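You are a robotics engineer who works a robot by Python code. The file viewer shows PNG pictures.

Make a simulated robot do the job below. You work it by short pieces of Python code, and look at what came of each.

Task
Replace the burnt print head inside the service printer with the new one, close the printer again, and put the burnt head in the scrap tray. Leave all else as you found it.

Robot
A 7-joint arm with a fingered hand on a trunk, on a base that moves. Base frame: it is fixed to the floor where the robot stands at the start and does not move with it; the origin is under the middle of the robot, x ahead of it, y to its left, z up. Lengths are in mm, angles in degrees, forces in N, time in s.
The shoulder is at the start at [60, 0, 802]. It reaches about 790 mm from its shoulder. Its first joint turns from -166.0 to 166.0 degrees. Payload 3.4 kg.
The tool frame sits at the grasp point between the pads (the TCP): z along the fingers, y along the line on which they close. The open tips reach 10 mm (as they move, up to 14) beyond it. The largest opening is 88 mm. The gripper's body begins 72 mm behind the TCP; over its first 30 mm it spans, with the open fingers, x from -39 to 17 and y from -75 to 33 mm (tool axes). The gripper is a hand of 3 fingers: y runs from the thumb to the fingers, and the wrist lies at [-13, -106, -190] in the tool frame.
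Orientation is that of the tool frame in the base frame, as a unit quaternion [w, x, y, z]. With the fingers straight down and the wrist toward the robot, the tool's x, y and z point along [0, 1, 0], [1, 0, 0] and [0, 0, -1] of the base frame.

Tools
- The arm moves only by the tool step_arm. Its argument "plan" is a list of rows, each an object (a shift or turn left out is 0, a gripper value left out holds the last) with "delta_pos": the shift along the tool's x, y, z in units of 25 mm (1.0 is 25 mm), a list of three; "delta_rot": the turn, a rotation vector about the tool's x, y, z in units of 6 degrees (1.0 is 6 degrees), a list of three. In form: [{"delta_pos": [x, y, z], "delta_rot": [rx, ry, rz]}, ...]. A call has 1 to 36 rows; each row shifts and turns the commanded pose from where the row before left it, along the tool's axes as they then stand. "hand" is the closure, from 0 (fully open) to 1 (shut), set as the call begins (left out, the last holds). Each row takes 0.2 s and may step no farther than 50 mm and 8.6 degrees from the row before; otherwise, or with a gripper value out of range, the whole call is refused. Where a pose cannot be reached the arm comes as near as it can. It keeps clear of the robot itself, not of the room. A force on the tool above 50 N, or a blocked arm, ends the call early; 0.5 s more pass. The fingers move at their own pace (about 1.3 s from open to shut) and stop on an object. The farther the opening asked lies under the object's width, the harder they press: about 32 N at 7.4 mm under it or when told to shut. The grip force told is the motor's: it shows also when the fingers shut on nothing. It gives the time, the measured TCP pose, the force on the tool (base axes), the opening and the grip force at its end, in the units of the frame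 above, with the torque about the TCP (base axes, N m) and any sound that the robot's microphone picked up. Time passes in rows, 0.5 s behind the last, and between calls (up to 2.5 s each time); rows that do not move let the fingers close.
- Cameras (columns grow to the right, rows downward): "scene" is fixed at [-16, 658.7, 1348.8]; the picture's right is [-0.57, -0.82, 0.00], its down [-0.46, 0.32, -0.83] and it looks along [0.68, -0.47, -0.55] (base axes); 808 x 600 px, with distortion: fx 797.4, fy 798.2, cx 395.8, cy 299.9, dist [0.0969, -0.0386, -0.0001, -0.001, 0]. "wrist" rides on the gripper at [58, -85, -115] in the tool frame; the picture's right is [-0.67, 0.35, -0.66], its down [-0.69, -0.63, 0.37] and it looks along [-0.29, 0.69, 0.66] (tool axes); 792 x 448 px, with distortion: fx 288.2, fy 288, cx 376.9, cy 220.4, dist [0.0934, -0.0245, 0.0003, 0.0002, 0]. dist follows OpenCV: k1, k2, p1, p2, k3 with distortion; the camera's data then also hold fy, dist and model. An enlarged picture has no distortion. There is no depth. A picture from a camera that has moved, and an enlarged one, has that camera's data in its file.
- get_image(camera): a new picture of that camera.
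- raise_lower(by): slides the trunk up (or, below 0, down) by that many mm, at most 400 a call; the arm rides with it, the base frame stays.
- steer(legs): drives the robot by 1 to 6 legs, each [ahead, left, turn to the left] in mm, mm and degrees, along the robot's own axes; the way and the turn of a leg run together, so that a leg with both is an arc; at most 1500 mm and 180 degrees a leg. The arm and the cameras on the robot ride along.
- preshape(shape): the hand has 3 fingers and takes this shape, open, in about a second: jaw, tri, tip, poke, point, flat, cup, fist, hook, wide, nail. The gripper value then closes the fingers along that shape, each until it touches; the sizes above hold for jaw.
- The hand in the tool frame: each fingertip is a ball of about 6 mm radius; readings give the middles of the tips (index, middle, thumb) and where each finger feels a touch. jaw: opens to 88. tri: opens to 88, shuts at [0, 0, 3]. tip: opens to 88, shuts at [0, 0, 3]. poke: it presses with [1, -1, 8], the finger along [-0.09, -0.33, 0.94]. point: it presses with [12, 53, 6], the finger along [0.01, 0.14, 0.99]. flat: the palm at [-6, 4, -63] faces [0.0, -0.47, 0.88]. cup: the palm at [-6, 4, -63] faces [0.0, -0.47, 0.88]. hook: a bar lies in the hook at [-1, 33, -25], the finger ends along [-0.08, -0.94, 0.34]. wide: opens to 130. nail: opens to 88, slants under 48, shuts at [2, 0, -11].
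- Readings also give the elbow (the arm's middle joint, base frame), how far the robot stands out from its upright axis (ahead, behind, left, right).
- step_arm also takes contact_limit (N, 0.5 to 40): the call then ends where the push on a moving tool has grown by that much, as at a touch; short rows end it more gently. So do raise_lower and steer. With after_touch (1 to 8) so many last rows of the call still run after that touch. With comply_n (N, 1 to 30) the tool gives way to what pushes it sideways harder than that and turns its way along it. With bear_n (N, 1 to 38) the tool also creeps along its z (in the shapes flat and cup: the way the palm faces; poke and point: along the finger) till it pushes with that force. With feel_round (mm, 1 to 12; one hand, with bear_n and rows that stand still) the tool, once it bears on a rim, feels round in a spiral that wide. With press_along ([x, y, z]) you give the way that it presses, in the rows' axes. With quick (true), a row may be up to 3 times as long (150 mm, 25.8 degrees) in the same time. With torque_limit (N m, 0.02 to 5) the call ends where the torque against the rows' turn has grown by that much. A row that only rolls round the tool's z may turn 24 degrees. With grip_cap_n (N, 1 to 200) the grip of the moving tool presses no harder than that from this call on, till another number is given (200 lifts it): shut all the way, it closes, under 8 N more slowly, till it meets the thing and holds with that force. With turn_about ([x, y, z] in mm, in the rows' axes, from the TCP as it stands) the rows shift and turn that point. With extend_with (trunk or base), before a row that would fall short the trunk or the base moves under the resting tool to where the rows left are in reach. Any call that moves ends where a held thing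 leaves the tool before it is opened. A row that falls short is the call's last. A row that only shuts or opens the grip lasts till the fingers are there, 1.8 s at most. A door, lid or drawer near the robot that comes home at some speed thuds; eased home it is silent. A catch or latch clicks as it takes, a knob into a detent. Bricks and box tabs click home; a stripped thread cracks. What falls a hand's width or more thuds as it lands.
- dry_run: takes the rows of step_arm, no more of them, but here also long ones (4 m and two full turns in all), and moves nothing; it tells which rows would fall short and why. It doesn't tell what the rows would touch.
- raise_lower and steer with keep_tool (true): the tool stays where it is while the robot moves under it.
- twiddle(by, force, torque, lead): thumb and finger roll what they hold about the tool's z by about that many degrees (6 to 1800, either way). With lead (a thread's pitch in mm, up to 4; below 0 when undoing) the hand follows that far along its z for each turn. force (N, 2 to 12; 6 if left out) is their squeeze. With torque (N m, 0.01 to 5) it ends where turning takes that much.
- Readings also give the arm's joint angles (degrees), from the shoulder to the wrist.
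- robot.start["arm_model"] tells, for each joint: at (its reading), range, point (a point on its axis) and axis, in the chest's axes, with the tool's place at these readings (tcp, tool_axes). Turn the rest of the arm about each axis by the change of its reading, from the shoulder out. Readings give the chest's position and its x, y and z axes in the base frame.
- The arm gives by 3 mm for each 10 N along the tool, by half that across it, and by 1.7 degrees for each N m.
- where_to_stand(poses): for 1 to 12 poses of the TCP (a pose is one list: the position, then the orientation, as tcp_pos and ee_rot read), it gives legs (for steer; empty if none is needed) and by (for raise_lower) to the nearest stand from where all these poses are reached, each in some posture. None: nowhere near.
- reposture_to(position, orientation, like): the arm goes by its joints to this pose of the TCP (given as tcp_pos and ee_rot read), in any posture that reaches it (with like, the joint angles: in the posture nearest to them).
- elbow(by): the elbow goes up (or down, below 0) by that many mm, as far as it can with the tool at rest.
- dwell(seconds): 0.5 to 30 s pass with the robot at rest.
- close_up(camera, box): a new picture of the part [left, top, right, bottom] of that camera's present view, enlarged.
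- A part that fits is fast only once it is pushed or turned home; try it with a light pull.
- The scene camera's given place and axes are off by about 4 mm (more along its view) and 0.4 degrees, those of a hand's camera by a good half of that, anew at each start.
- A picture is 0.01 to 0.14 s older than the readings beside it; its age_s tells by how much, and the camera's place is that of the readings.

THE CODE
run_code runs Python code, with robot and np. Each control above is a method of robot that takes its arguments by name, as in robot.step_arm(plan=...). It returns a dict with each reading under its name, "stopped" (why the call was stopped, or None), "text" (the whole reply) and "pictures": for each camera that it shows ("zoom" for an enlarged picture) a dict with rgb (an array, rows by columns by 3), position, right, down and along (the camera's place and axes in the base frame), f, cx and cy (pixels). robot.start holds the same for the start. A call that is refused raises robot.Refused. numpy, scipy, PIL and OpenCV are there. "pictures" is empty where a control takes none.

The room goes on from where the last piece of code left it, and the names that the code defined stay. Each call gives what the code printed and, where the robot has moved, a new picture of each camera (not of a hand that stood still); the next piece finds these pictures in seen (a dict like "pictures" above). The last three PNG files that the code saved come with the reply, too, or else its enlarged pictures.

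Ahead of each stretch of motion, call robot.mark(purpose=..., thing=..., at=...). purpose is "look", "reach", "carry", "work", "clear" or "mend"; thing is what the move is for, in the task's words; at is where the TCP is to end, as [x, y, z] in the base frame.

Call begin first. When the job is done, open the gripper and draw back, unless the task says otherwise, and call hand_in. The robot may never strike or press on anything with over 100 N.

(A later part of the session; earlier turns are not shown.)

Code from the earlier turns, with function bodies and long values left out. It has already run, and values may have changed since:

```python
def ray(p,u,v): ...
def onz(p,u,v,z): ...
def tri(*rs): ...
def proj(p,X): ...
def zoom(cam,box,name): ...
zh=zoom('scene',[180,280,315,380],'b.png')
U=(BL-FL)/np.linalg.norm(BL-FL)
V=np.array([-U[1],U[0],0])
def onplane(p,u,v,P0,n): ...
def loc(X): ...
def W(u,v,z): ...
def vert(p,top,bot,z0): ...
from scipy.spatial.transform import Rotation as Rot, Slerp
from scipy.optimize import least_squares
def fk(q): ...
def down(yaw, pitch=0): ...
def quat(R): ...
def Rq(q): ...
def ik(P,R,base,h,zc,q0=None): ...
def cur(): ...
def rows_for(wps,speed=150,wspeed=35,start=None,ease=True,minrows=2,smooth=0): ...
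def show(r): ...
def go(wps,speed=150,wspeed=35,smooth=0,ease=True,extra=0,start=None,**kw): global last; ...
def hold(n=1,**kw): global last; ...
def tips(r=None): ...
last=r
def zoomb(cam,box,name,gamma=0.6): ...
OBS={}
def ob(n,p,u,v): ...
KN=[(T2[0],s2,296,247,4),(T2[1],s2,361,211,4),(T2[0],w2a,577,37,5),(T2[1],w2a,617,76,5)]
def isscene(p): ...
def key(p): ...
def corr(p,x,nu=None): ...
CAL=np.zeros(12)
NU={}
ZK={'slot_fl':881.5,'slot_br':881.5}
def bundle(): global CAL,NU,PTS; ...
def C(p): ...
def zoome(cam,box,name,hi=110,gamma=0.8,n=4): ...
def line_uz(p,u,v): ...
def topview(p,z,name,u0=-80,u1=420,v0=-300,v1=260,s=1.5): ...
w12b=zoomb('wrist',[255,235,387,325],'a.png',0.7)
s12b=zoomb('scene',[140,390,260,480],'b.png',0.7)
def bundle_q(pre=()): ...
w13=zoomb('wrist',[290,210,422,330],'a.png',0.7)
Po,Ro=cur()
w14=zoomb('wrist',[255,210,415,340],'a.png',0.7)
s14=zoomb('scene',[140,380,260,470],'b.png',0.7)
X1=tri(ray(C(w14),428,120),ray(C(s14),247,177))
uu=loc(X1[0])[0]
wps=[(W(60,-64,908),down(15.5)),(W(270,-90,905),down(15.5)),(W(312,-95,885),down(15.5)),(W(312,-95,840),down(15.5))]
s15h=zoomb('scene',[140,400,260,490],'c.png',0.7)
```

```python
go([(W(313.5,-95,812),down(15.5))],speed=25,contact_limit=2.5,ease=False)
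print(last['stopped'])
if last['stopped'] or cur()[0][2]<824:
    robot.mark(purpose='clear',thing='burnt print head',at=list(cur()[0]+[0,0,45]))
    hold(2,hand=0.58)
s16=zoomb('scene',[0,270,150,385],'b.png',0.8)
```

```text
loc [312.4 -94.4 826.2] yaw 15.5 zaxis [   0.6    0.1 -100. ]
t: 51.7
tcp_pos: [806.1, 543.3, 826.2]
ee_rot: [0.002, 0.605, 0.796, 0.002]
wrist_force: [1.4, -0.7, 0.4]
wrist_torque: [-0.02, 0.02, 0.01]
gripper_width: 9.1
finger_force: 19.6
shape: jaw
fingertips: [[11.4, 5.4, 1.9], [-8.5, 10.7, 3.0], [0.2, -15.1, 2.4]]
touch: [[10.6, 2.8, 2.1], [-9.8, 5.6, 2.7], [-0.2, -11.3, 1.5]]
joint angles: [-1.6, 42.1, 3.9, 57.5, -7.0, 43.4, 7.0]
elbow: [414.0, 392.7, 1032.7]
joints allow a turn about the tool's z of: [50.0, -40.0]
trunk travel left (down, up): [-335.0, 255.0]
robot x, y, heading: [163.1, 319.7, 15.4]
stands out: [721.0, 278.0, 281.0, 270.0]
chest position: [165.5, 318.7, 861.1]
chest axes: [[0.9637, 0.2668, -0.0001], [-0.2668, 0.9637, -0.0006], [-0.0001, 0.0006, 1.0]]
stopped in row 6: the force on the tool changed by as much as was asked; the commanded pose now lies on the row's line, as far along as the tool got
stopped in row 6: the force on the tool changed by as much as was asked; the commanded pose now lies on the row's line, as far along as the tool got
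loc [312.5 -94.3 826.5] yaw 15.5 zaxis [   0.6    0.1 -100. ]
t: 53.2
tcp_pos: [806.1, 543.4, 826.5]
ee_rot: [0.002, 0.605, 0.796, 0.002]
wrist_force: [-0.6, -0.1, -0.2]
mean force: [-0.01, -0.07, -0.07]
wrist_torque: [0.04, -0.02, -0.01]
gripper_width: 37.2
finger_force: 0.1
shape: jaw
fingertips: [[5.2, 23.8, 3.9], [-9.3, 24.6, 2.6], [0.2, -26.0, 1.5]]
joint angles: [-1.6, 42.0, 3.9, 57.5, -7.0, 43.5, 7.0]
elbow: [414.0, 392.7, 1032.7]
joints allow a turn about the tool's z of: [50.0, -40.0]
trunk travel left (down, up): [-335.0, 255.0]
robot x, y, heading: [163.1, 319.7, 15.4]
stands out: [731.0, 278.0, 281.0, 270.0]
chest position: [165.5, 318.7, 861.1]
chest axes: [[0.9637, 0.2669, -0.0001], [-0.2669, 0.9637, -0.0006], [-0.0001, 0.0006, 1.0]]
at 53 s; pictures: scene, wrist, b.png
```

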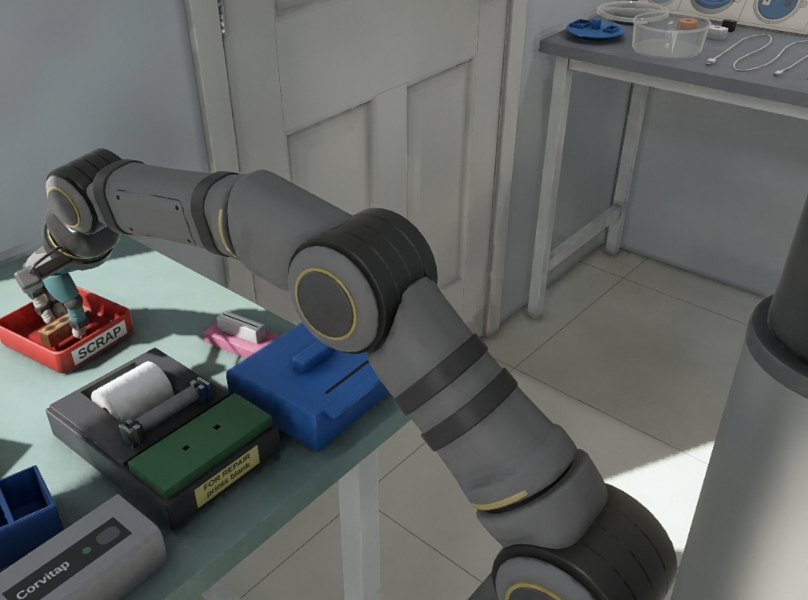

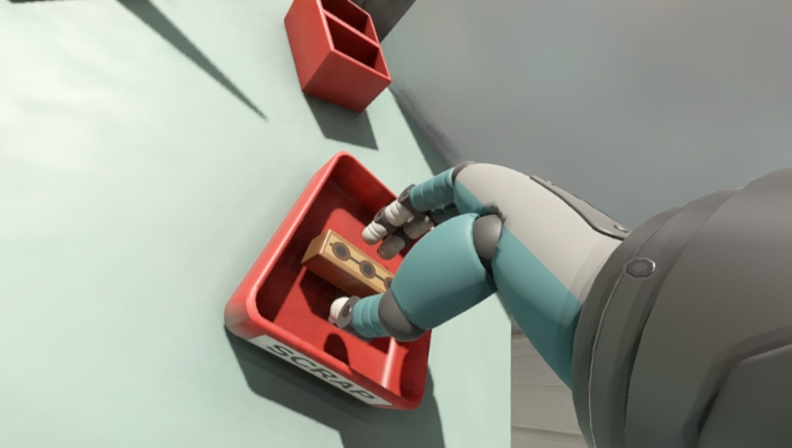

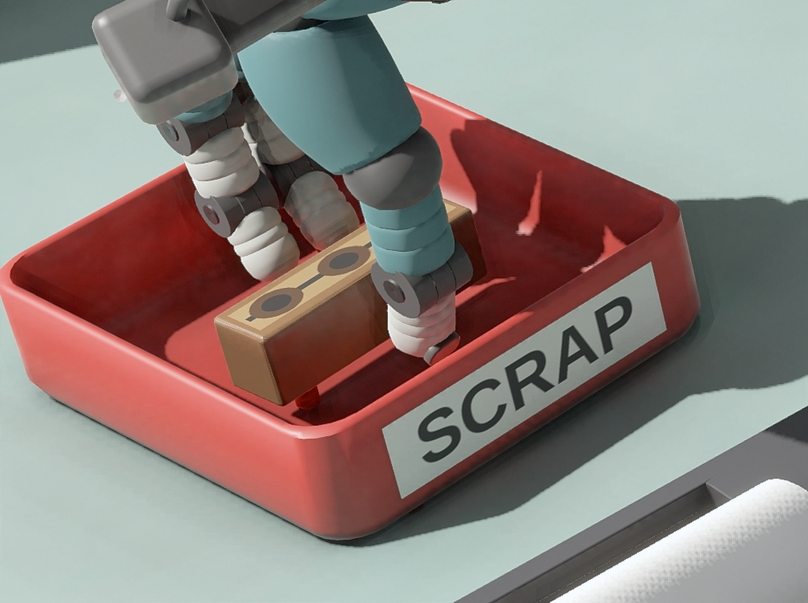

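```python
a_,b_=PTS['head_line_f'],PTS['head_line_b'];NH=(a_+b_)/2;yh=np.degrees(np.arctan2(*(b_-a_)[[1,0]]));print(loc(NH),yh)
zh_=zoom('scene',[180,280,315,380],'a.png')
for z in (831,):
    p1,p2=onz(C(zh),256,206,z),onz(C(zh),463,283,z);print(loc(p1),loc(p2),np.degrees(np.arctan2(*(p1-p2)[[1,0]])))
YN=yh-90
P=cur()[0];nl=loc(NH)
wps=[(P+[0,0,42],down(15.5)),(W(270,-125,885),down(0)),(W(nl[0]+10,nl[1]+5,885),down(YN+6)),(W(nl[0],nl[1],862),down(YN))]
rows=rows_for(wps,140,36,smooth=1);print(len(rows),robot.dry_run(plan=rows)['text'])
```

```text
[ 160.3 -213.6  831.4] 23.672720884145658
[ 185.  -209.9  831. ] [ 136.5 -218.   831. ] 25.06455793425425
15 every row is in reach
fingertips at the last pose, as now bent (base frame): [[706.0, 367.0, 858.0], [693.0, 362.0, 859.0], [682.0, 411.0, 860.0]]
at 53 s; pictures: scene, wrist, a.png
```

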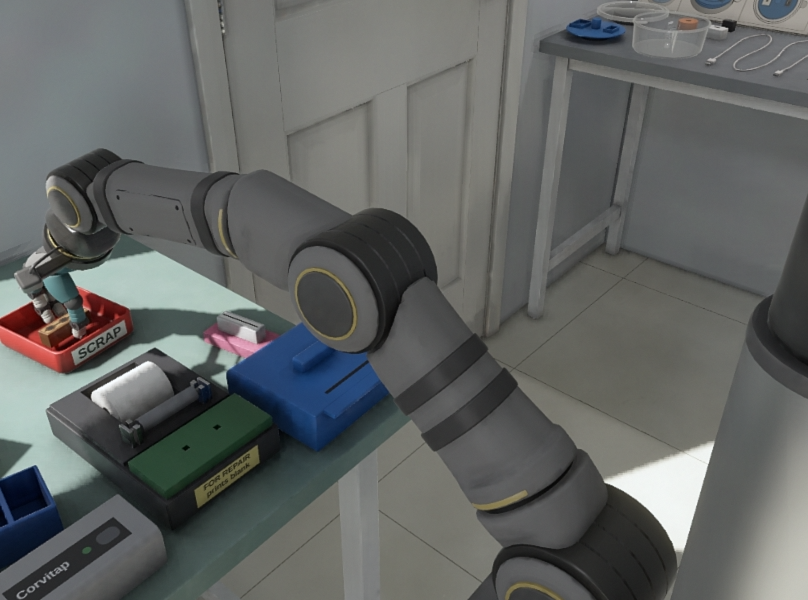

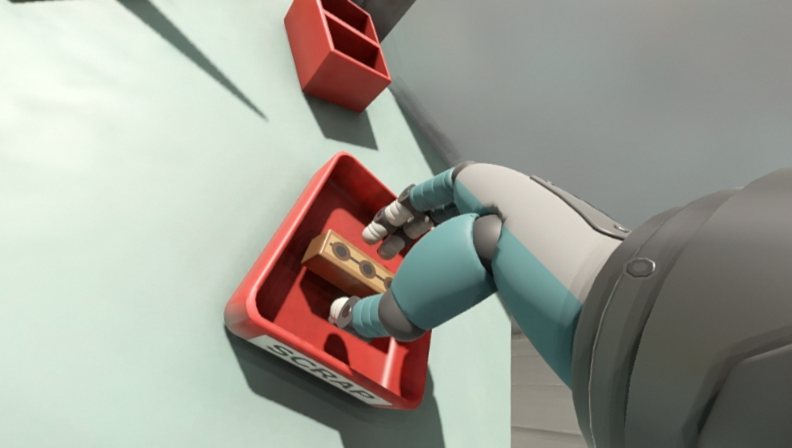

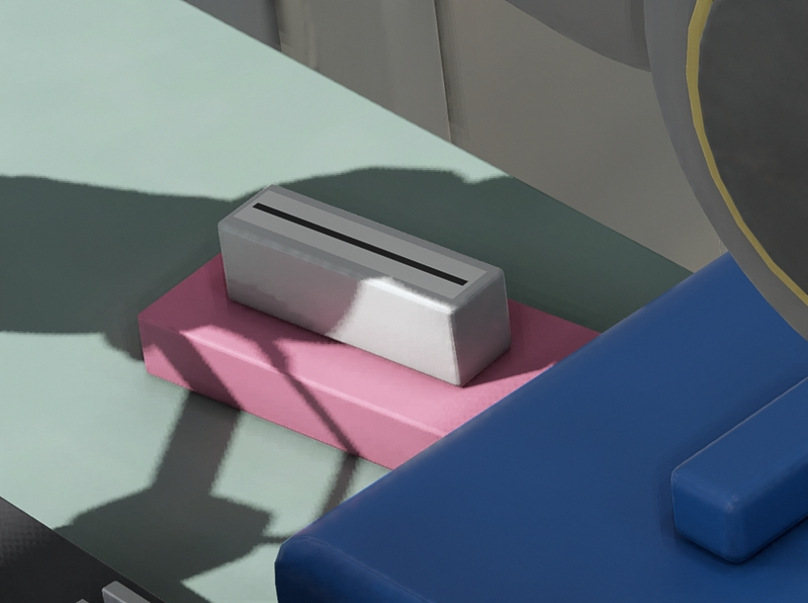

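```python
YN=24.8-90
robot.mark(purpose='reach',thing='new print head',at=list(W(nl[0],nl[1],825.5)))
wps=[(P+[0,0,42],down(15.5)),(W(270,-125,885),down(0)),(W(nl[0]+10,nl[1]+5,885),down(YN+6)),(W(nl[0],nl[1],860),down(YN))]
go(wps,speed=140,wspeed=36,smooth=1)
w17=zoomb('wrist',[260,230,392,340],'a.png',0.9)
s17=zoomb('scene',[180,280,315,380],'b.png',0.9)
s17t=zoomb('scene',[0,270,150,385],'c.png',0.8)
```

```text
loc [ 161.3 -214.2  860.1] yaw -65.4 zaxis [  -0.4   -0.1 -100. ]
t: 56.7
tcp_pos: [692.7, 387.3, 860.1]
ee_rot: [0.0, 0.977, 0.213, -0.002]
wrist_force: [-0.4, 0.4, 0.1]
wrist_torque: [-0.02, 0.01, -0.02]
gripper_width: 36.8
finger_force: 0.1
shape: jaw
fingertips: [[5.0, 23.7, 3.0], [-9.3, 24.6, 2.6], [-0.1, -25.3, 1.9]]
joint angles: [-22.0, 23.2, -24.1, 82.1, -28.6, 72.6, 88.7]
elbow: [336.0, 401.4, 1087.7]
joints allow a turn about the tool's z of: [50.0, -180.0]
trunk travel left (down, up): [-335.0, 255.0]
robot x, y, heading: [163.1, 319.7, 15.4]
stands out: [586.0, 278.0, 281.0, 270.0]
chest position: [165.3, 318.7, 861.1]
chest axes: [[0.9637, 0.2669, 0.0001], [-0.2669, 0.9637, -0.0006], [-0.0003, 0.0006, 1.0]]
at 57 s; pictures: scene, wrist, a.png, b.png, c.png
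```

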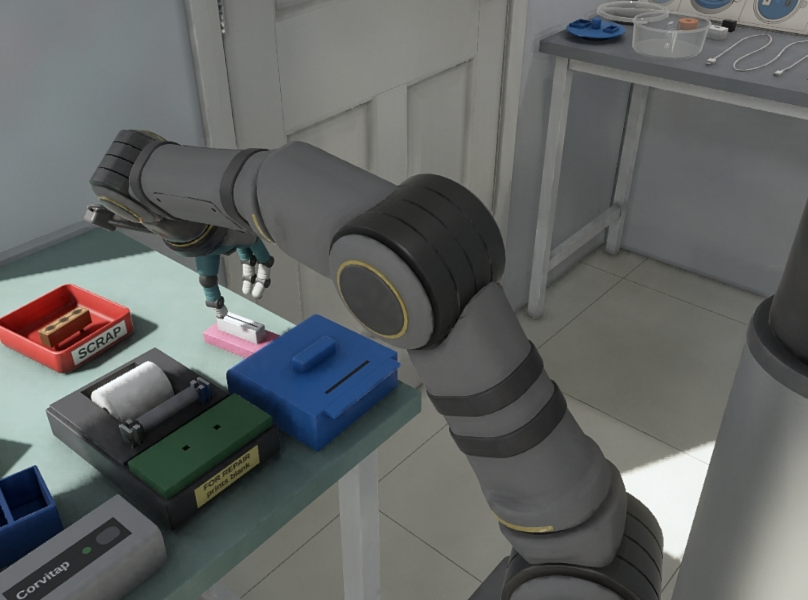

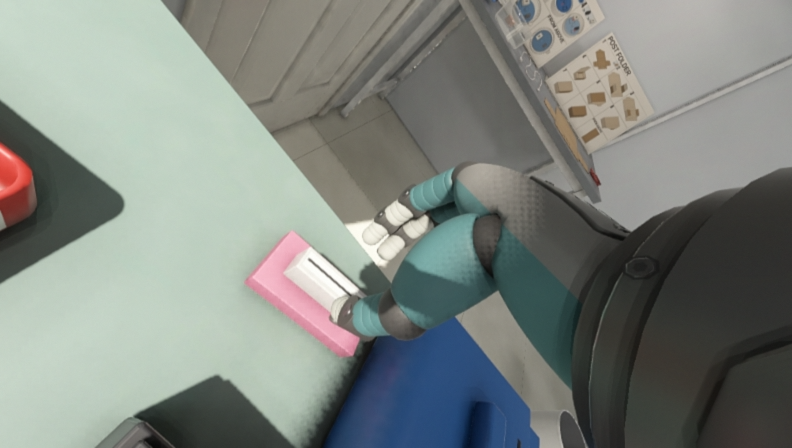

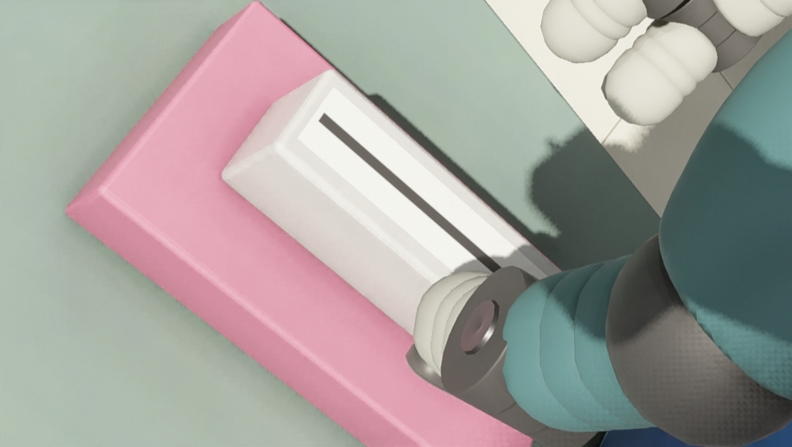

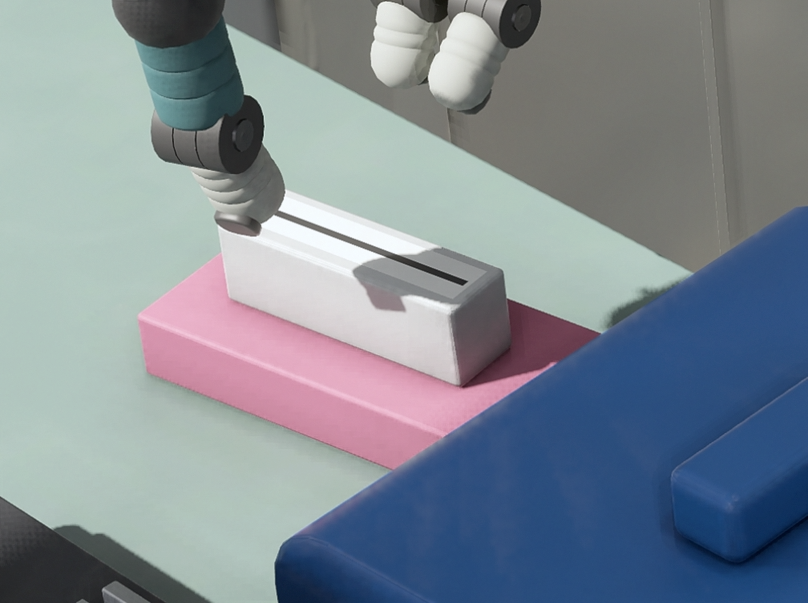

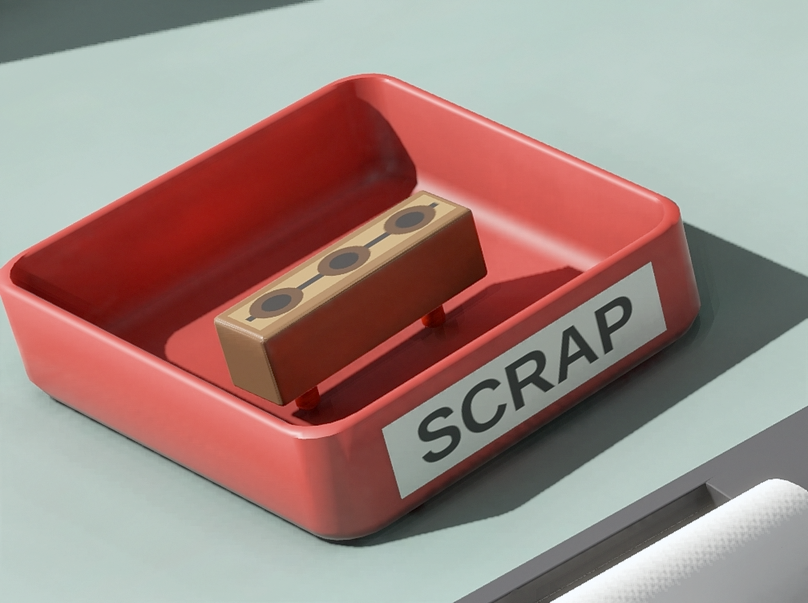

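```python
ob('head_line_b',w17,321,118);ob('nh_bot',w17,221,176);ob('nh_bot',zh,229,298);ob('foam_bot',w17,65,212);ob('foam_bot',zh,147,372)
P17,R17=cur()
T=tips();KN+=[(T[0],s17,402,55,4),(T[1],s17,462,77,4)]
print([proj(C(s17),t) for t in T])
bundle_q(('h','nh','foam','o'))
for z in (830.5,831.5):
    p1,p2=onz(C(w17),321,118,z),onz(C(w17),490,263,z);print(loc(p1),loc(p2),np.degrees(np.arctan2(*(p1-p2)[[1,0]])),R17.T@(p1-P17),R17.T@(p2-P17))
```

```text
[array([403.7,  56.8]), array([466.7,  73.9]), array([247.4, 188.2])]
cal [-0.44, -0.28, 6.37, 0.05, -0.24, 0.03, -0.35, 1.01, -5.08, -0.04, 0.03, 0.06] rms 0.3765124100864126
head_line_b [ 182.9 -209.3  832.3] [0.4, 0.2, 0.5, 0.1]
head_line_f [ 133.3 -216.6  833.3] [0.3, 0.2]
o1 [ 28.7 -41.7 865.7] [0.5, 0.6, 2.5]
o2 [ 28.3 -59.2 865.9] [0.1, 0.2, 0.4]
o3 [ 28.  -76.6 866.3] [0.7, 0.8, 0.4]
oL [ 29.1 -34.7 865. ] [0.3, 0.3]
ofl [ 24.3 -33.5 864.8] [1.7, 1.9]
orl [ 34.  -33.4 865.3] [0.1, 0.1]
obot [ 21.5 -31.9 847.2] [1.1, 1.1]
oR [ 28.  -84.2 866.1] [1.8, 0.9]
hL_rl [ 32.  -39.9 846.3] [0.3, 0.2]
hL_rr [ 31.3 -45.2 847.5] [0.4, 0.3]
hL_fr [ 25.3 -44.8 847.9] [0.3, 0.2]
hL_fl [ 25.8 -39.4 846.9] [0.1, 0.1]
hR_fr [ 25.7 -79.4 847.2] [0.0, 0.0]
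hR_fl [ 25.5 -73.3 847.5] [0.2, 0.1]
nh_bot [ 184.4 -201.5  814.9] [0.4, 0.5]
foam_bot [ 194.3 -187.5  800.8] [0.1, 0.2]
[ 182.6 -210.5  830.5] [ 148.7 -216.4  830.5] 25.462917938158306 [21.8 -0.3 29.5] [-12.6   0.3  29.6]
[ 182.8 -209.8  831.5] [ 149.1 -215.7  831.5] 25.462917938158206 [22.  -0.9 28.5] [-12.1  -0.4  28.6]
at 57 s; pictures: none, as the robot has not moved
```

```python
YN=25.3-90
go([(W(159.6,-213.6,826.5),down(YN))],speed=45,hand=0.64)
hold(6,hand=1.0,grip_cap_n=11)
w18=zoomb('wrist',[290,210,422,330],'a.png',0.9)
s18=zoomb('scene',[180,280,315,380],'b.png',0.9)
```

```text
loc [ 157.2 -213.4  825.1] yaw -64.8 zaxis [  -0.3   -0.3 -100. ]
t: 58.3
tcp_pos: [688.6, 387.0, 825.1]
ee_rot: [0.001, 0.976, 0.218, -0.002]
wrist_force: [-0.6, -0.4, -0.2]
wrist_torque: [0.0, 0.01, -0.01]
gripper_width: 32.8
finger_force: 0.0
shape: jaw
fingertips: [[5.6, 21.6, 3.2], [-9.4, 22.1, 2.4], [-0.1, -22.7, 2.8]]
joint angles: [-22.5, 24.0, -24.1, 87.5, -29.4, 67.3, 91.9]
elbow: [337.0, 404.5, 1086.7]
joints allow a turn about the tool's z of: [60.0, -60.0]
trunk travel left (down, up): [-335.0, 255.0]
robot x, y, heading: [163.1, 319.7, 15.4]
stands out: [583.0, 278.0, 281.0, 270.0]
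chest position: [165.3, 318.7, 861.1]
chest axes: [[0.9637, 0.2669, 0.0001], [-0.2669, 0.9637, -0.0006], [-0.0003, 0.0006, 1.0]]
loc [ 159.8 -213.4  826. ] yaw -64.7 zaxis [  -0.4   -0.1 -100. ]
t: 60.7
tcp_pos: [691.1, 387.6, 826.0]
ee_rot: [0.0, 0.976, 0.219, -0.002]
wrist_force: [0.0, -0.4, -0.1]
mean force: [-0.01, 0.11, 0.07]
wrist_torque: [0.0, 0.01, 0.0]
gripper_width: 13.5
finger_force: 10.6
shape: jaw
fingertips: [[3.9, 12.0, 3.4], [-8.7, 11.9, 2.7], [0.0, -12.4, 1.8]]
touch: [[3.6, 8.9, 3.4], [-8.9, 9.1, 3.2], [0.1, -8.0, 3.0]]
joint angles: [-22.5, 24.1, -24.1, 87.3, -29.3, 67.3, 91.8]
elbow: [338.7, 406.4, 1083.7]
joints allow a turn about the tool's z of: [60.0, -60.0]
trunk travel left (down, up): [-335.0, 255.0]
robot x, y, heading: [163.1, 319.7, 15.4]
stands out: [583.0, 278.0, 281.0, 270.0]
chest position: [165.3, 318.7, 861.1]
chest axes: [[0.9637, 0.2669, 0.0001], [-0.2669, 0.9637, -0.0006], [-0.0003, 0.0006, 1.0]]
at 61 s; pictures: scene, wrist, a.png, b.png
```

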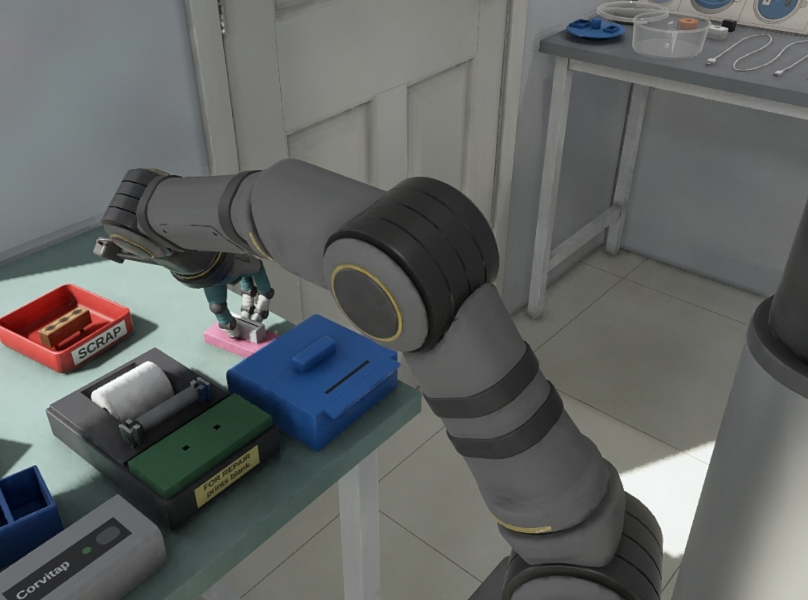

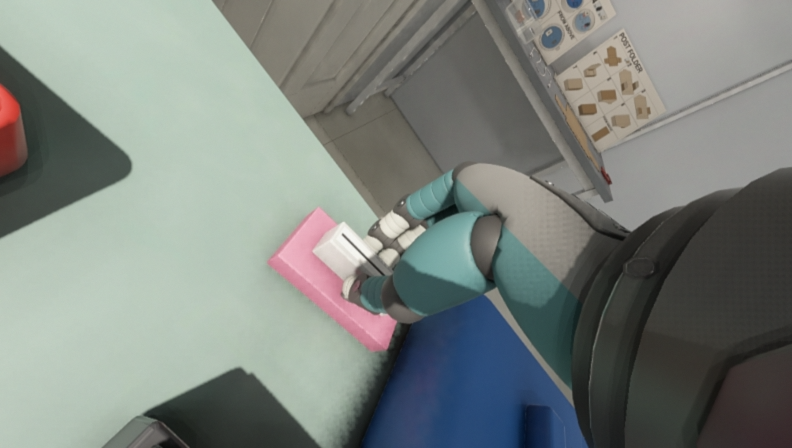

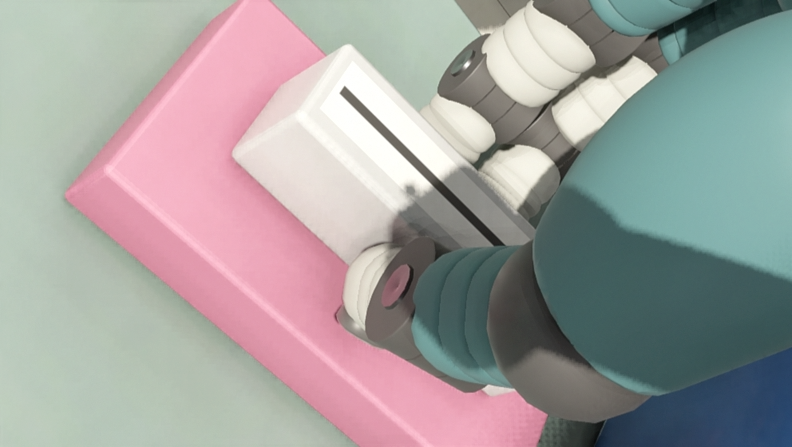

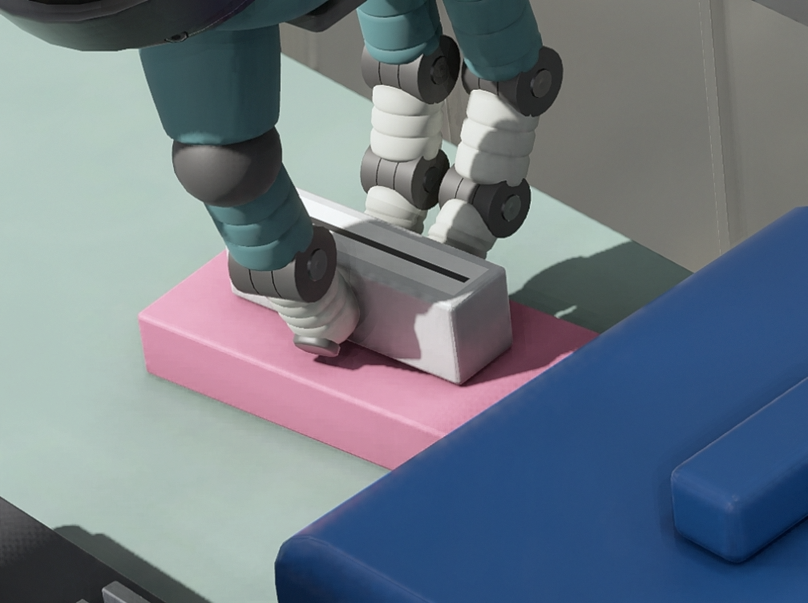

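```python
Pn,Rn=cur()
robot.mark(purpose='carry',thing='new print head',at=list(W(28.3,-59.2,859)))
go([(Pn+[0,0,30],down(YN))],speed=35)
w19=zoomb('wrist',[290,210,422,330],'a.png',0.9)
s19=zoomb('scene',[180,270,315,370],'b.png',0.9)
```

```text
loc [ 158.3 -213.2  856.3] yaw -64.7 zaxis [  -0.4   -0.1 -100. ]
t: 62.4
tcp_pos: [689.6, 387.4, 856.3]
ee_rot: [0.0, 0.976, 0.219, -0.002]
wrist_force: [-0.8, 0.3, -0.5]
wrist_torque: [0.0, 0.0, 0.0]
gripper_width: 13.5
finger_force: 10.6
shape: jaw
fingertips: [[3.9, 12.0, 3.4], [-8.7, 11.9, 2.7], [0.0, -12.4, 1.8]]
touch: [[4.4, 9.9, 2.6], [-8.7, 8.2, 3.3], [-0.3, -7.9, 1.9]]
joint angles: [-22.3, 22.7, -24.1, 83.6, -29.0, 71.5, 89.0]
elbow: [334.4, 400.7, 1090.8]
joints allow a turn about the tool's z of: [50.0, -190.0]
trunk travel left (down, up): [-335.0, 255.0]
robot x, y, heading: [163.1, 319.7, 15.4]
stands out: [583.0, 278.0, 281.0, 270.0]
chest position: [165.3, 318.6, 861.1]
chest axes: [[0.9637, 0.2669, 0.0002], [-0.2669, 0.9637, -0.0006], [-0.0003, 0.0006, 1.0]]
at 62 s; pictures: scene, wrist, a.png, b.png
```

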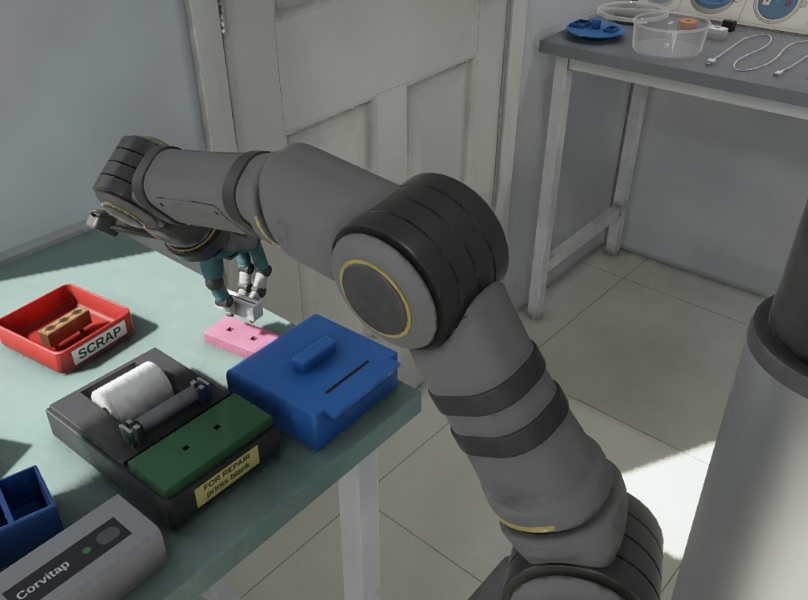

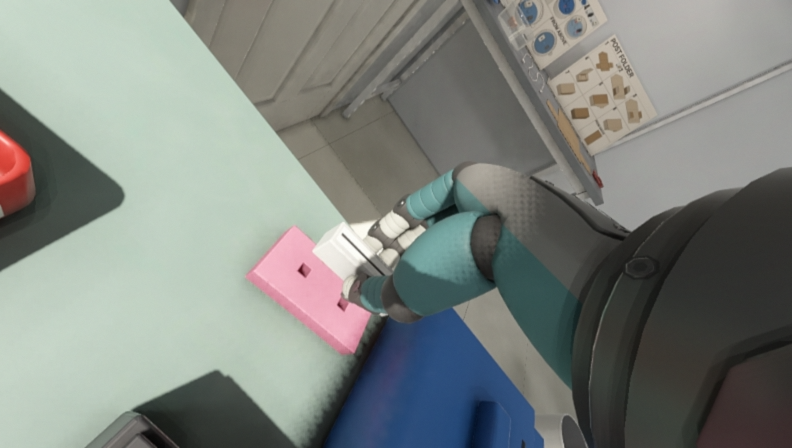

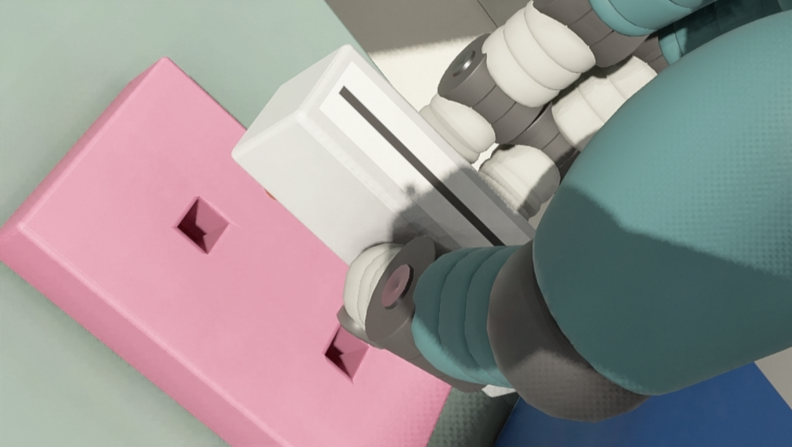

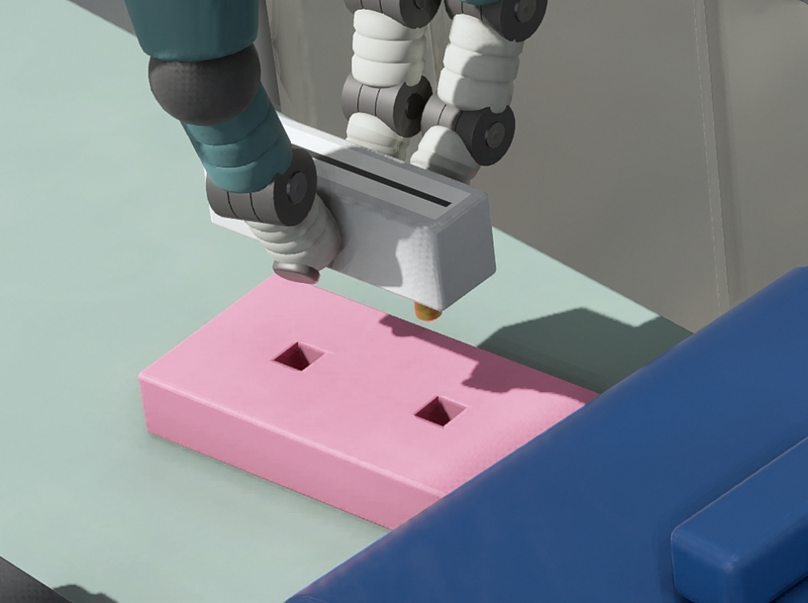

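```python
def intool(p,uv,P,R,zt):
    o,d=ray(C(p),*uv);o=R.T@(o-P);d=R.T@d;return o+d*(zt-o[2])/d[2]
P19,R19=cur()
a=intool(w19,(343,90),P19,R19,-6.7);b=intool(w19,(497,243),P19,R19,-6.7);print(a,b)
ax=(a-b)/np.linalg.norm(a-b);cen=a-24.7*ax;print(cen,np.degrees(np.arctan2(ax[1],ax[0])))
ao=intool(w13,(314,99),Po,Ro,-6.7);bo=intool(w13,(439,216),Po,Ro,-6.7);print('old',ao,bo,np.degrees(np.arctan2(*(ao-bo)[[1,0]])))
print('bottom corners',intool(w19,(232,156),P19,R19,11.5),intool(w13,(205,166),Po,Ro,11.5))
print('old seat by hand',loc(Po+Ro@bo))
```

```text
[24.5  2.3 -6.7] [-7.4  1.3 -6.7]
[-0.2  1.5 -6.7] 1.7253969606799955
old [27.2 -3.1 -6.7] [ 3.  -3.  -6.7] -0.14527417533648437
bottom corners [27.2 -5.3 11.5] [ 29.5 -10.3  11.5]
old seat by hand [ 28.1 -58.3 865.5]
at 62 s; pictures: none, as the robot has not moved
```

```python
YI=17.1
wps=[(W(155,-205,895),down(YN+6)),(W(40,-75,905),down(YI-6)),(W(26.8,-58.8,893),down(YI)),(W(26.8,-58.8,876),down(YI))]
rows=rows_for(wps,110,32,smooth=1);d=robot.dry_run(plan=rows);print(len(rows),d['text'])
if 'every row' in d['text']:
    go(wps,speed=110,wspeed=32,smooth=1,extra=1)
    w20=zoomb('wrist',[270,210,402,330],'a.png',0.8)
    s20=zoomb('scene',[140,390,260,480],'b.png',0.7)
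```

```text
17 every row is in reach
fingertips at the last pose, as now bent (base frame): [[532.0, 508.0, 872.0], [536.0, 495.0, 872.0], [510.0, 497.0, 873.0]]
loc [ 26.9 -60.2 875.9] yaw 17.1 zaxis [   0.8   -0.3 -100. ]
t: 66.3
tcp_pos: [521.9, 499.5, 875.9]
ee_rot: [0.004, 0.594, 0.804, 0.001]
wrist_force: [-1.0, -0.7, -0.1]
wrist_torque: [0.01, -0.05, 0.02]
gripper_width: 12.7
finger_force: 11.2
shape: jaw
fingertips: [[3.9, 12.0, 3.4], [-8.7, 11.9, 2.7], [-1.3, -12.3, 1.8]]
touch: [[4.6, 8.2, 3.0], [-9.1, 7.7, 3.9], [-1.3, -7.8, 1.7]]
joint angles: [-38.3, -25.4, -17.3, 129.3, -28.4, 42.1, 34.1]
elbow: [186.9, 265.2, 1110.5]
joints allow a turn about the tool's z of: [150.0, -170.0]
trunk travel left (down, up): [-335.0, 255.0]
robot x, y, heading: [163.1, 319.7, 15.4]
stands out: [437.0, 279.0, 281.0, 270.0]
chest position: [164.9, 318.5, 861.1]
chest axes: [[0.9637, 0.2669, 0.0007], [-0.2669, 0.9637, -0.0005], [-0.0008, 0.0003, 1.0]]
at 66 s; pictures: scene, wrist, a.png, b.png
```

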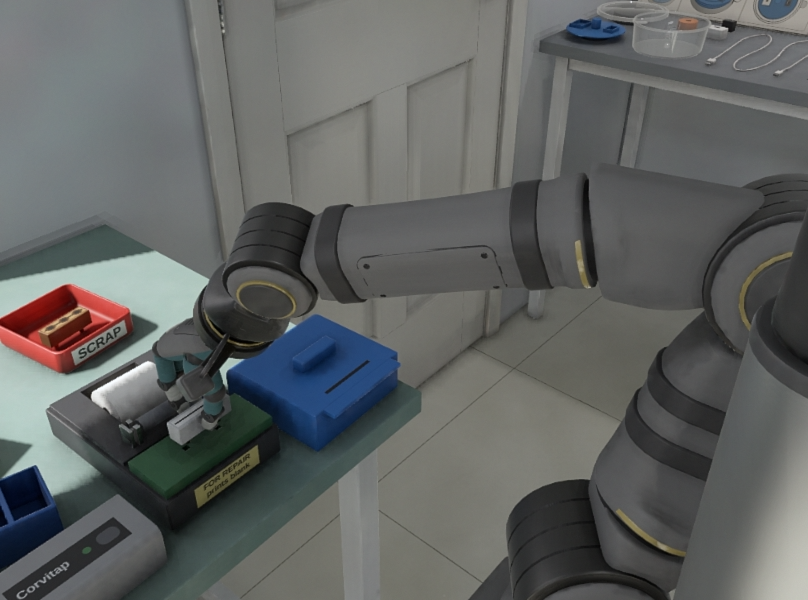

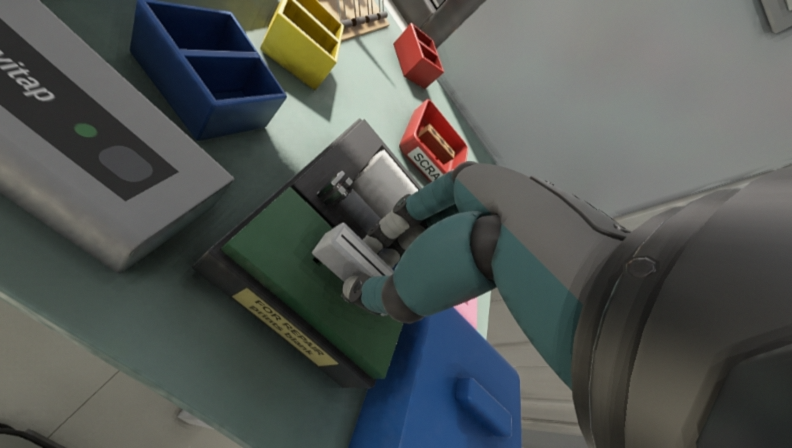

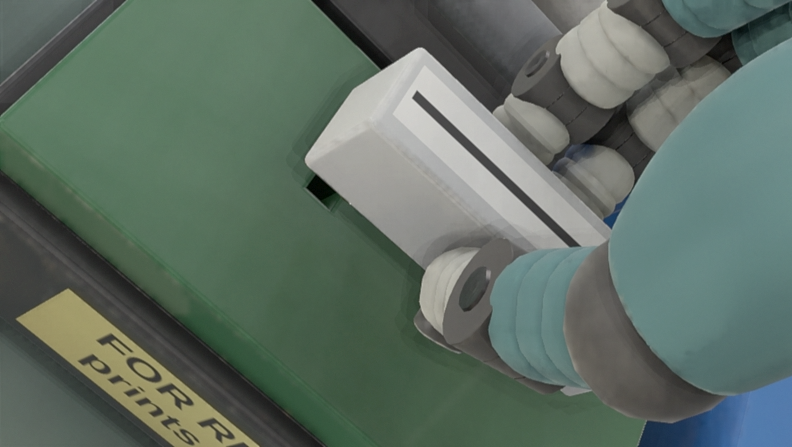

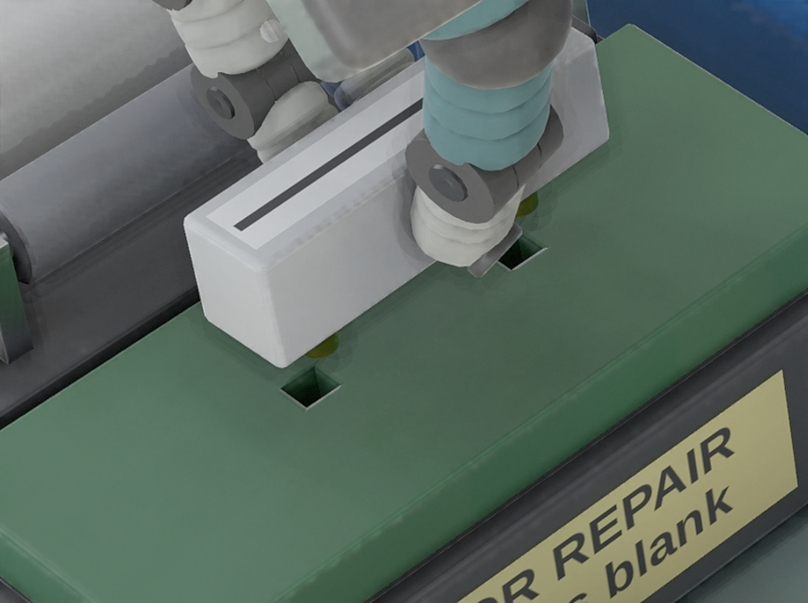

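```python
ob('hL_fl',w20,304,188);ob('hL_fr',w20,328,209);ob('ylab_tl',w20,68,288);ob('ylab_bl',w20,16,319)
ob('ylab_bl',w14,0,334)
OBS['ylab_bl']=OBS['ylab_bl'][:-1]
bundle_q(('hL','hR','oL','ylab'))
print(NU[key(w20)])
def hm(x,pt): # x: u,v,z of top centre, rot (deg) about U,V,Z ; pt in head frame (u,v,z)
    B=np.array([U,V,[0,0,1]]).T
    return W(*x[:3])+B@Rot.from_rotvec(np.radians(x[3:6])).as_matrix()@np.array(pt,float)
def feats(d):
    L,dw,dl,bw,bl,h=d
    return dict(lineL=(0,L,0),lineR=(0,-L,0),dfl=(-dw,dl,0),drl=(dw,dl,0),bfl=(-bw,bl,-h),bfr=(-bw,-bl,-h),brl=(bw,bl,-h),mid=(0,0,0))
def resid(x,d,obs):
    F=feats(d);r=[]
    for n,p,u,v in obs:
        if n=='on':
            a=proj(C(p),hm(x,F['lineL']));b=proj(C(p),hm(x,F['lineR']));t=(b-a)/np.linalg.norm(b-a);r.append([(np.array([u,v])-a)@[-t[1],t[0]]])
        else: r.append((proj(C(p),hm(x,F[n]))-[u,v])*(0.6 if n[0]=='b' else 1))
    return np.concatenate(r)
old=[('lineL',s12b,240,316),('dfl',s12b,254,339),('drl',s12b,208,303),('bfl',s12b,281,455),('brl',s12b,206,398),('bfr',s12b,609,236),('mid',s12b,395,214),('on',s12b,501,145),
     ('lineL',w12b,289,97),('lineR',w12b,573,346),('dfl',w12b,259,121),('drl',w12b,303,61),('bfl',w12b,172,165),('mid',w12b,435,226)]
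s=least_squares(lambda y:resid(np.r_[y[:3],0,0,y[3]],y[4:],old),[28,-59,865,0,24.7,5,26,7.5,27.5,18]);print(np.round(s.x,2).tolist(),s.fun);DIM=s.x[4:];SEAT=np.r_[s.x[:3],0,0,s.x[3]]
new=[('lineL',s20,237,227),('dfl',s20,255,249),('drl',s20,206,214),('on',s20,420,103),('bfl',s20,283,368),('bfr',s20,609,139),('brl',s20,205,316),
     ('lineL',w20,416,94),('dfl',w20,393,113),('drl',w20,424,65),('on',w20,576,246),('bfl',w20,304,161)]
s=least_squares(lambda x:resid(x,DIM,new),SEAT+[0,0,17,0,0,0]);print(np.round(s.x,2).tolist(),s.fun);XN=s.x
for sg,hn in((1,'hL'),(-1,'hR')):
    pt=hm(XN,(0,17*sg,-28));print('pin',loc(pt),proj(C(s20),pt),'seat pin',loc(hm(SEAT,(0,17*sg,-18))))
print('holes',[loc(np.mean([onz(C(s15h),*uv,847.2) for uv in uvs],axis=0)) for uvs in ([(280,322),(315,299),(341,318),(306,343)],[(485,186),(518,164),(546,181),(511,204)])])
```

```text
cal [-1.61, -0.37, 0.08, 0.02, -0.04, -0.09, -0.66, 1.33, 0.17, -0.09, 0.1, -0.02] rms 0.9976894926787824
oL [ 34.7 -37.6 857.1] [1.0, 1.2]
ylab_tl [  2.6 -27.2 821.7] [2.6, 0.5, 0.7, 0.1]
ylab_bl [  0.1 -26.4 805.6] [0.2, 12.6, 1.2, 1.1]
hL_rl [ 39.2 -43.7 836.6] [1.3, 0.8]
hL_rr [ 38.8 -49.4 837.4] [1.2, 0.8]
hL_fr [ 32.2 -48.6 838.3] [1.0, 1.6, 2.5]
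hL_fl [ 32.6 -43.2 837.4] [1.0, 0.3, 0.6]
hR_fr [ 36.4 -87.  833. ] [5.3, 2.2]
hR_fl [ 35.5 -80.2 834.1] [4.2, 2.1]
[ 0.4  0.6 -0.2 -0.1  0.  -0. ]
[33.92, -62.65, 857.97, -0.4, 25.44, 5.11, 26.69, 7.9, 28.04, 18.18] [-0.1 -0.5  2.1 -0.8  0.2  0.   0.2 -0.3  1.2  0.9  1.2 -1.6  0.3  0.9
 -1.3 -0.4 -1.3 -0.8 -0.8 -0.7 -2.1  0.  -0.6 -0.1  1.4  0.9 -0.7]
[33.56, -64.17, 873.47, -0.5, 0.77, 1.36] [ 0.2 -0.7 -0.3 -1.1 -1.5  1.2  0.1  0.1 -1.  -0.9  0.   0.7 -0.6 -1.
  0.6 -0.3  0.1 -0.   0.3 -1.3  1.4  0.5]
pin [ 32.8 -47.4 845.3] [322.6 348.9] seat pin [ 34.  -45.7 840. ]
pin [ 33.6 -81.4 845.6] [517.4 212. ] seat pin [ 33.8 -79.7 840. ]
holes [array([ 26.5, -40.8, 847.2]), array([ 26.4, -75.2, 847.2])]
at 66 s; pictures: none, as the robot has not moved
```

```python
def bundle():
    global CAL,NU,PTS
    names=[n for n in OBS if len(OBS[n])>1];X0=[tri(*[ray(*o) for o in OBS[n]])[0] for n in names]
    ks=sorted({key(o[0]) for n in names for o in OBS[n] if not isscene(o[0])})
    def un(x): return x[:12],{k:x[12+6*i:18+6*i] for i,k in enumerate(ks)},x[12+6*len(ks):].reshape(-1,3)
    def f(x):
        c,nu,X=un(x);res=[c/np.array([3,3,5,.35,.35,.35,1.6,1.6,2.5,.22,.22,.22])]+[v/np.array([.6,.6,.6,.2,.2,.2]) for v in nu.values()]
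        cache={}
        def C(p):
            if id(p) not in cache: cache[id(p)]=corr(p,c,nu)
            return cache[id(p)]
        for n,P in zip(names,X):
            for p,u,v in OBS[n]: res.append((proj(C(p),P)-[u,v])/1.3)
            if n in ZK: res.append([(P[2]-ZK[n])/1.2])
        for P,p,u,v,s in KN: res.append((proj(C(p),P)-[u,v])/s)
        return np.concatenate(res)
    s=least_squares(f,np.r_[np.zeros(12+6*len(ks)),np.ravel(X0)],x_scale='jac',max_nfev=40)
    CAL,NU,X=un(s.x);PTS=dict(zip(names,X));print('cal',np.round(CAL,2).tolist(),'rms',np.sqrt(np.mean(s.fun**2)),s.status)
    for n in names: print(n,loc(PTS[n]),[round(float(np.linalg.norm(proj(corr(p,CAL,NU),PTS[n])-[u,v])),1) for p,u,v in OBS[n]])
bundle_q(('hL','hR','oL','ylab'))
print(np.round(NU[key(w20)],2).tolist())
s=least_squares(lambda y:resid(np.r_[y[:3],0,0,y[3]],y[4:],old),[28,-59,865,0,24.7,5,26,7.5,27.5,18]);print(np.round(s.x,2).tolist(),s.fun);DIM=s.x[4:];SEAT=np.r_[s.x[:3],0,0,s.x[3]]
s=least_squares(lambda x:resid(x,DIM,new),SEAT+[0,0,17,0,0,0]);print(np.round(s.x,2).tolist(),s.fun);XN=s.x
for sg,hn in((1,'hL'),(-1,'hR')):
    pt=hm(XN,(0,17*sg,-27.5));print('pin',loc(pt),proj(C(s20),pt),'seat pin',loc(hm(SEAT,(0,17*sg,-18))))
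zb_=SEAT[2]-DIM[5]
print('holes',zb_,[loc(np.mean([onz(C(s15h),*uv,zb_) for uv in uvs],axis=0)) for uvs in ([(280,322),(315,299),(341,318),(306,343)],[(485,186),(518,164),(546,181),(511,204)])])
```

```text
cal [-1.02, 0.3, 7.01, 0.07, -0.22, 0.1, -0.17, 0.87, -4.54, -0.08, -0.02, 0.11] rms 0.4124286016621792 2
oL [ 29.8 -34.9 864.5] [0.1, 0.1]
ylab_tl [ -2.2 -24.2 830.6] [0.9, 0.2, 0.9, 0.7]
ylab_bl [ -2.4 -24.2 809.2] [0.7, 1.2, 0.4, 0.4]
hL_rl [ 32.5 -39.9 846. ] [0.2, 0.2]
hL_rr [ 31.8 -45.2 847.3] [0.4, 0.3]
hL_fr [ 25.6 -44.6 847.9] [0.9, 1.0, 1.6]
hL_fl [ 26.4 -39.5 846.5] [0.2, 0.4, 0.7]
hR_fr [ 26.1 -79.4 846.9] [0.1, 0.1]
hR_fl [ 25.9 -73.3 847.3] [0.1, 0.1]
[0.28, 0.18, -0.24, -0.08, 0.08, 0.05]
[29.52, -59.7, 864.71, -0.48, 24.97, 5.02, 26.18, 7.75, 27.5, 17.84] [-0.7 -0.5  1.7 -0.8 -0.2  0.   0.2 -0.3  1.4  1.1  1.7 -1.9  0.2  0.7
 -1.  -0.4 -0.9 -1.2 -0.8 -0.6 -1.7  0.2 -0.1  0.3  1.6  0.7 -0.6]
[27.42, -60.38, 881.33, -0.26, 0.11, 1.49] [ 1.  -0.2  0.9 -0.3 -0.9  1.3 -0.8  0.3 -0.4 -0.1  0.2  0.6 -0.5 -0.5
 -0.5 -0.4 -0.3  0.9 -1.6  0.3  0.8  0.2]
pin [ 26.9 -43.5 853.8] [320.6 351. ] seat pin [ 29.7 -42.7 846.7]
pin [ 27.8 -77.5 853.9] [519.8 211.1] seat pin [ 29.4 -76.7 846.7]
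holes 846.8676406467856 [array([ 29.1, -42.3, 846.9]), array([ 29. , -76.5, 846.9])]
at 66 s; pictures: none, as the robot has not moved
```

```python
def rel(du,dv,dz,dyaw=0,n=3,extra=1,**kw):
    global last
    P,R=cur();d=R.T@(du*U+dv*V+np.array([0,0,dz]));w=R.T@np.array([0,0,dyaw])
    rows=[dict(delta_pos=[float(x) for x in d/25/n],delta_rot=[float(x) for x in w/6/n]) for _ in range(n)]+[dict(delta_pos=[0,0,0])]*extra
    last=robot.step_arm(plan=rows,**kw);show(last);return last
rel(1.6,1.1,-4.5,-1.5,n=3)
w21=zoomb('wrist',[270,210,402,330],'a.png',0.8)
s21=zoomb('scene',[140,390,260,480],'b.png',0.7)
```

```text
loc [ 29.1 -58.4 870.4] yaw 15.8 zaxis [   0.4    0.2 -100. ]
t: 67.4
tcp_pos: [523.5, 501.8, 870.4]
ee_rot: [0.001, 0.603, 0.798, 0.002]
wrist_force: [-0.8, -0.6, -0.8]
wrist_torque: [0.0, 0.02, 0.04]
gripper_width: 12.7
finger_force: 11.3
shape: jaw
fingertips: [[3.9, 12.0, 3.4], [-8.7, 11.9, 2.7], [-1.3, -12.3, 1.8]]
touch: [[4.0, 7.9, 3.5], [-9.0, 7.1, 3.4], [-0.6, -7.7, 1.8]]
joint angles: [-37.6, -24.4, -16.8, 129.4, -28.7, 41.5, 36.0]
elbow: [183.3, 265.9, 1114.1]
joints allow a turn about the tool's z of: [150.0, -170.0]
trunk travel left (down, up): [-335.0, 255.0]
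robot x, y, heading: [163.1, 319.7, 15.4]
stands out: [439.0, 279.0, 281.0, 270.0]
chest position: [164.9, 318.5, 861.1]
chest axes: [[0.9637, 0.2669, 0.0007], [-0.2669, 0.9637, -0.0006], [-0.0008, 0.0004, 1.0]]
at 67 s; pictures: scene, wrist, a.png, b.png
```

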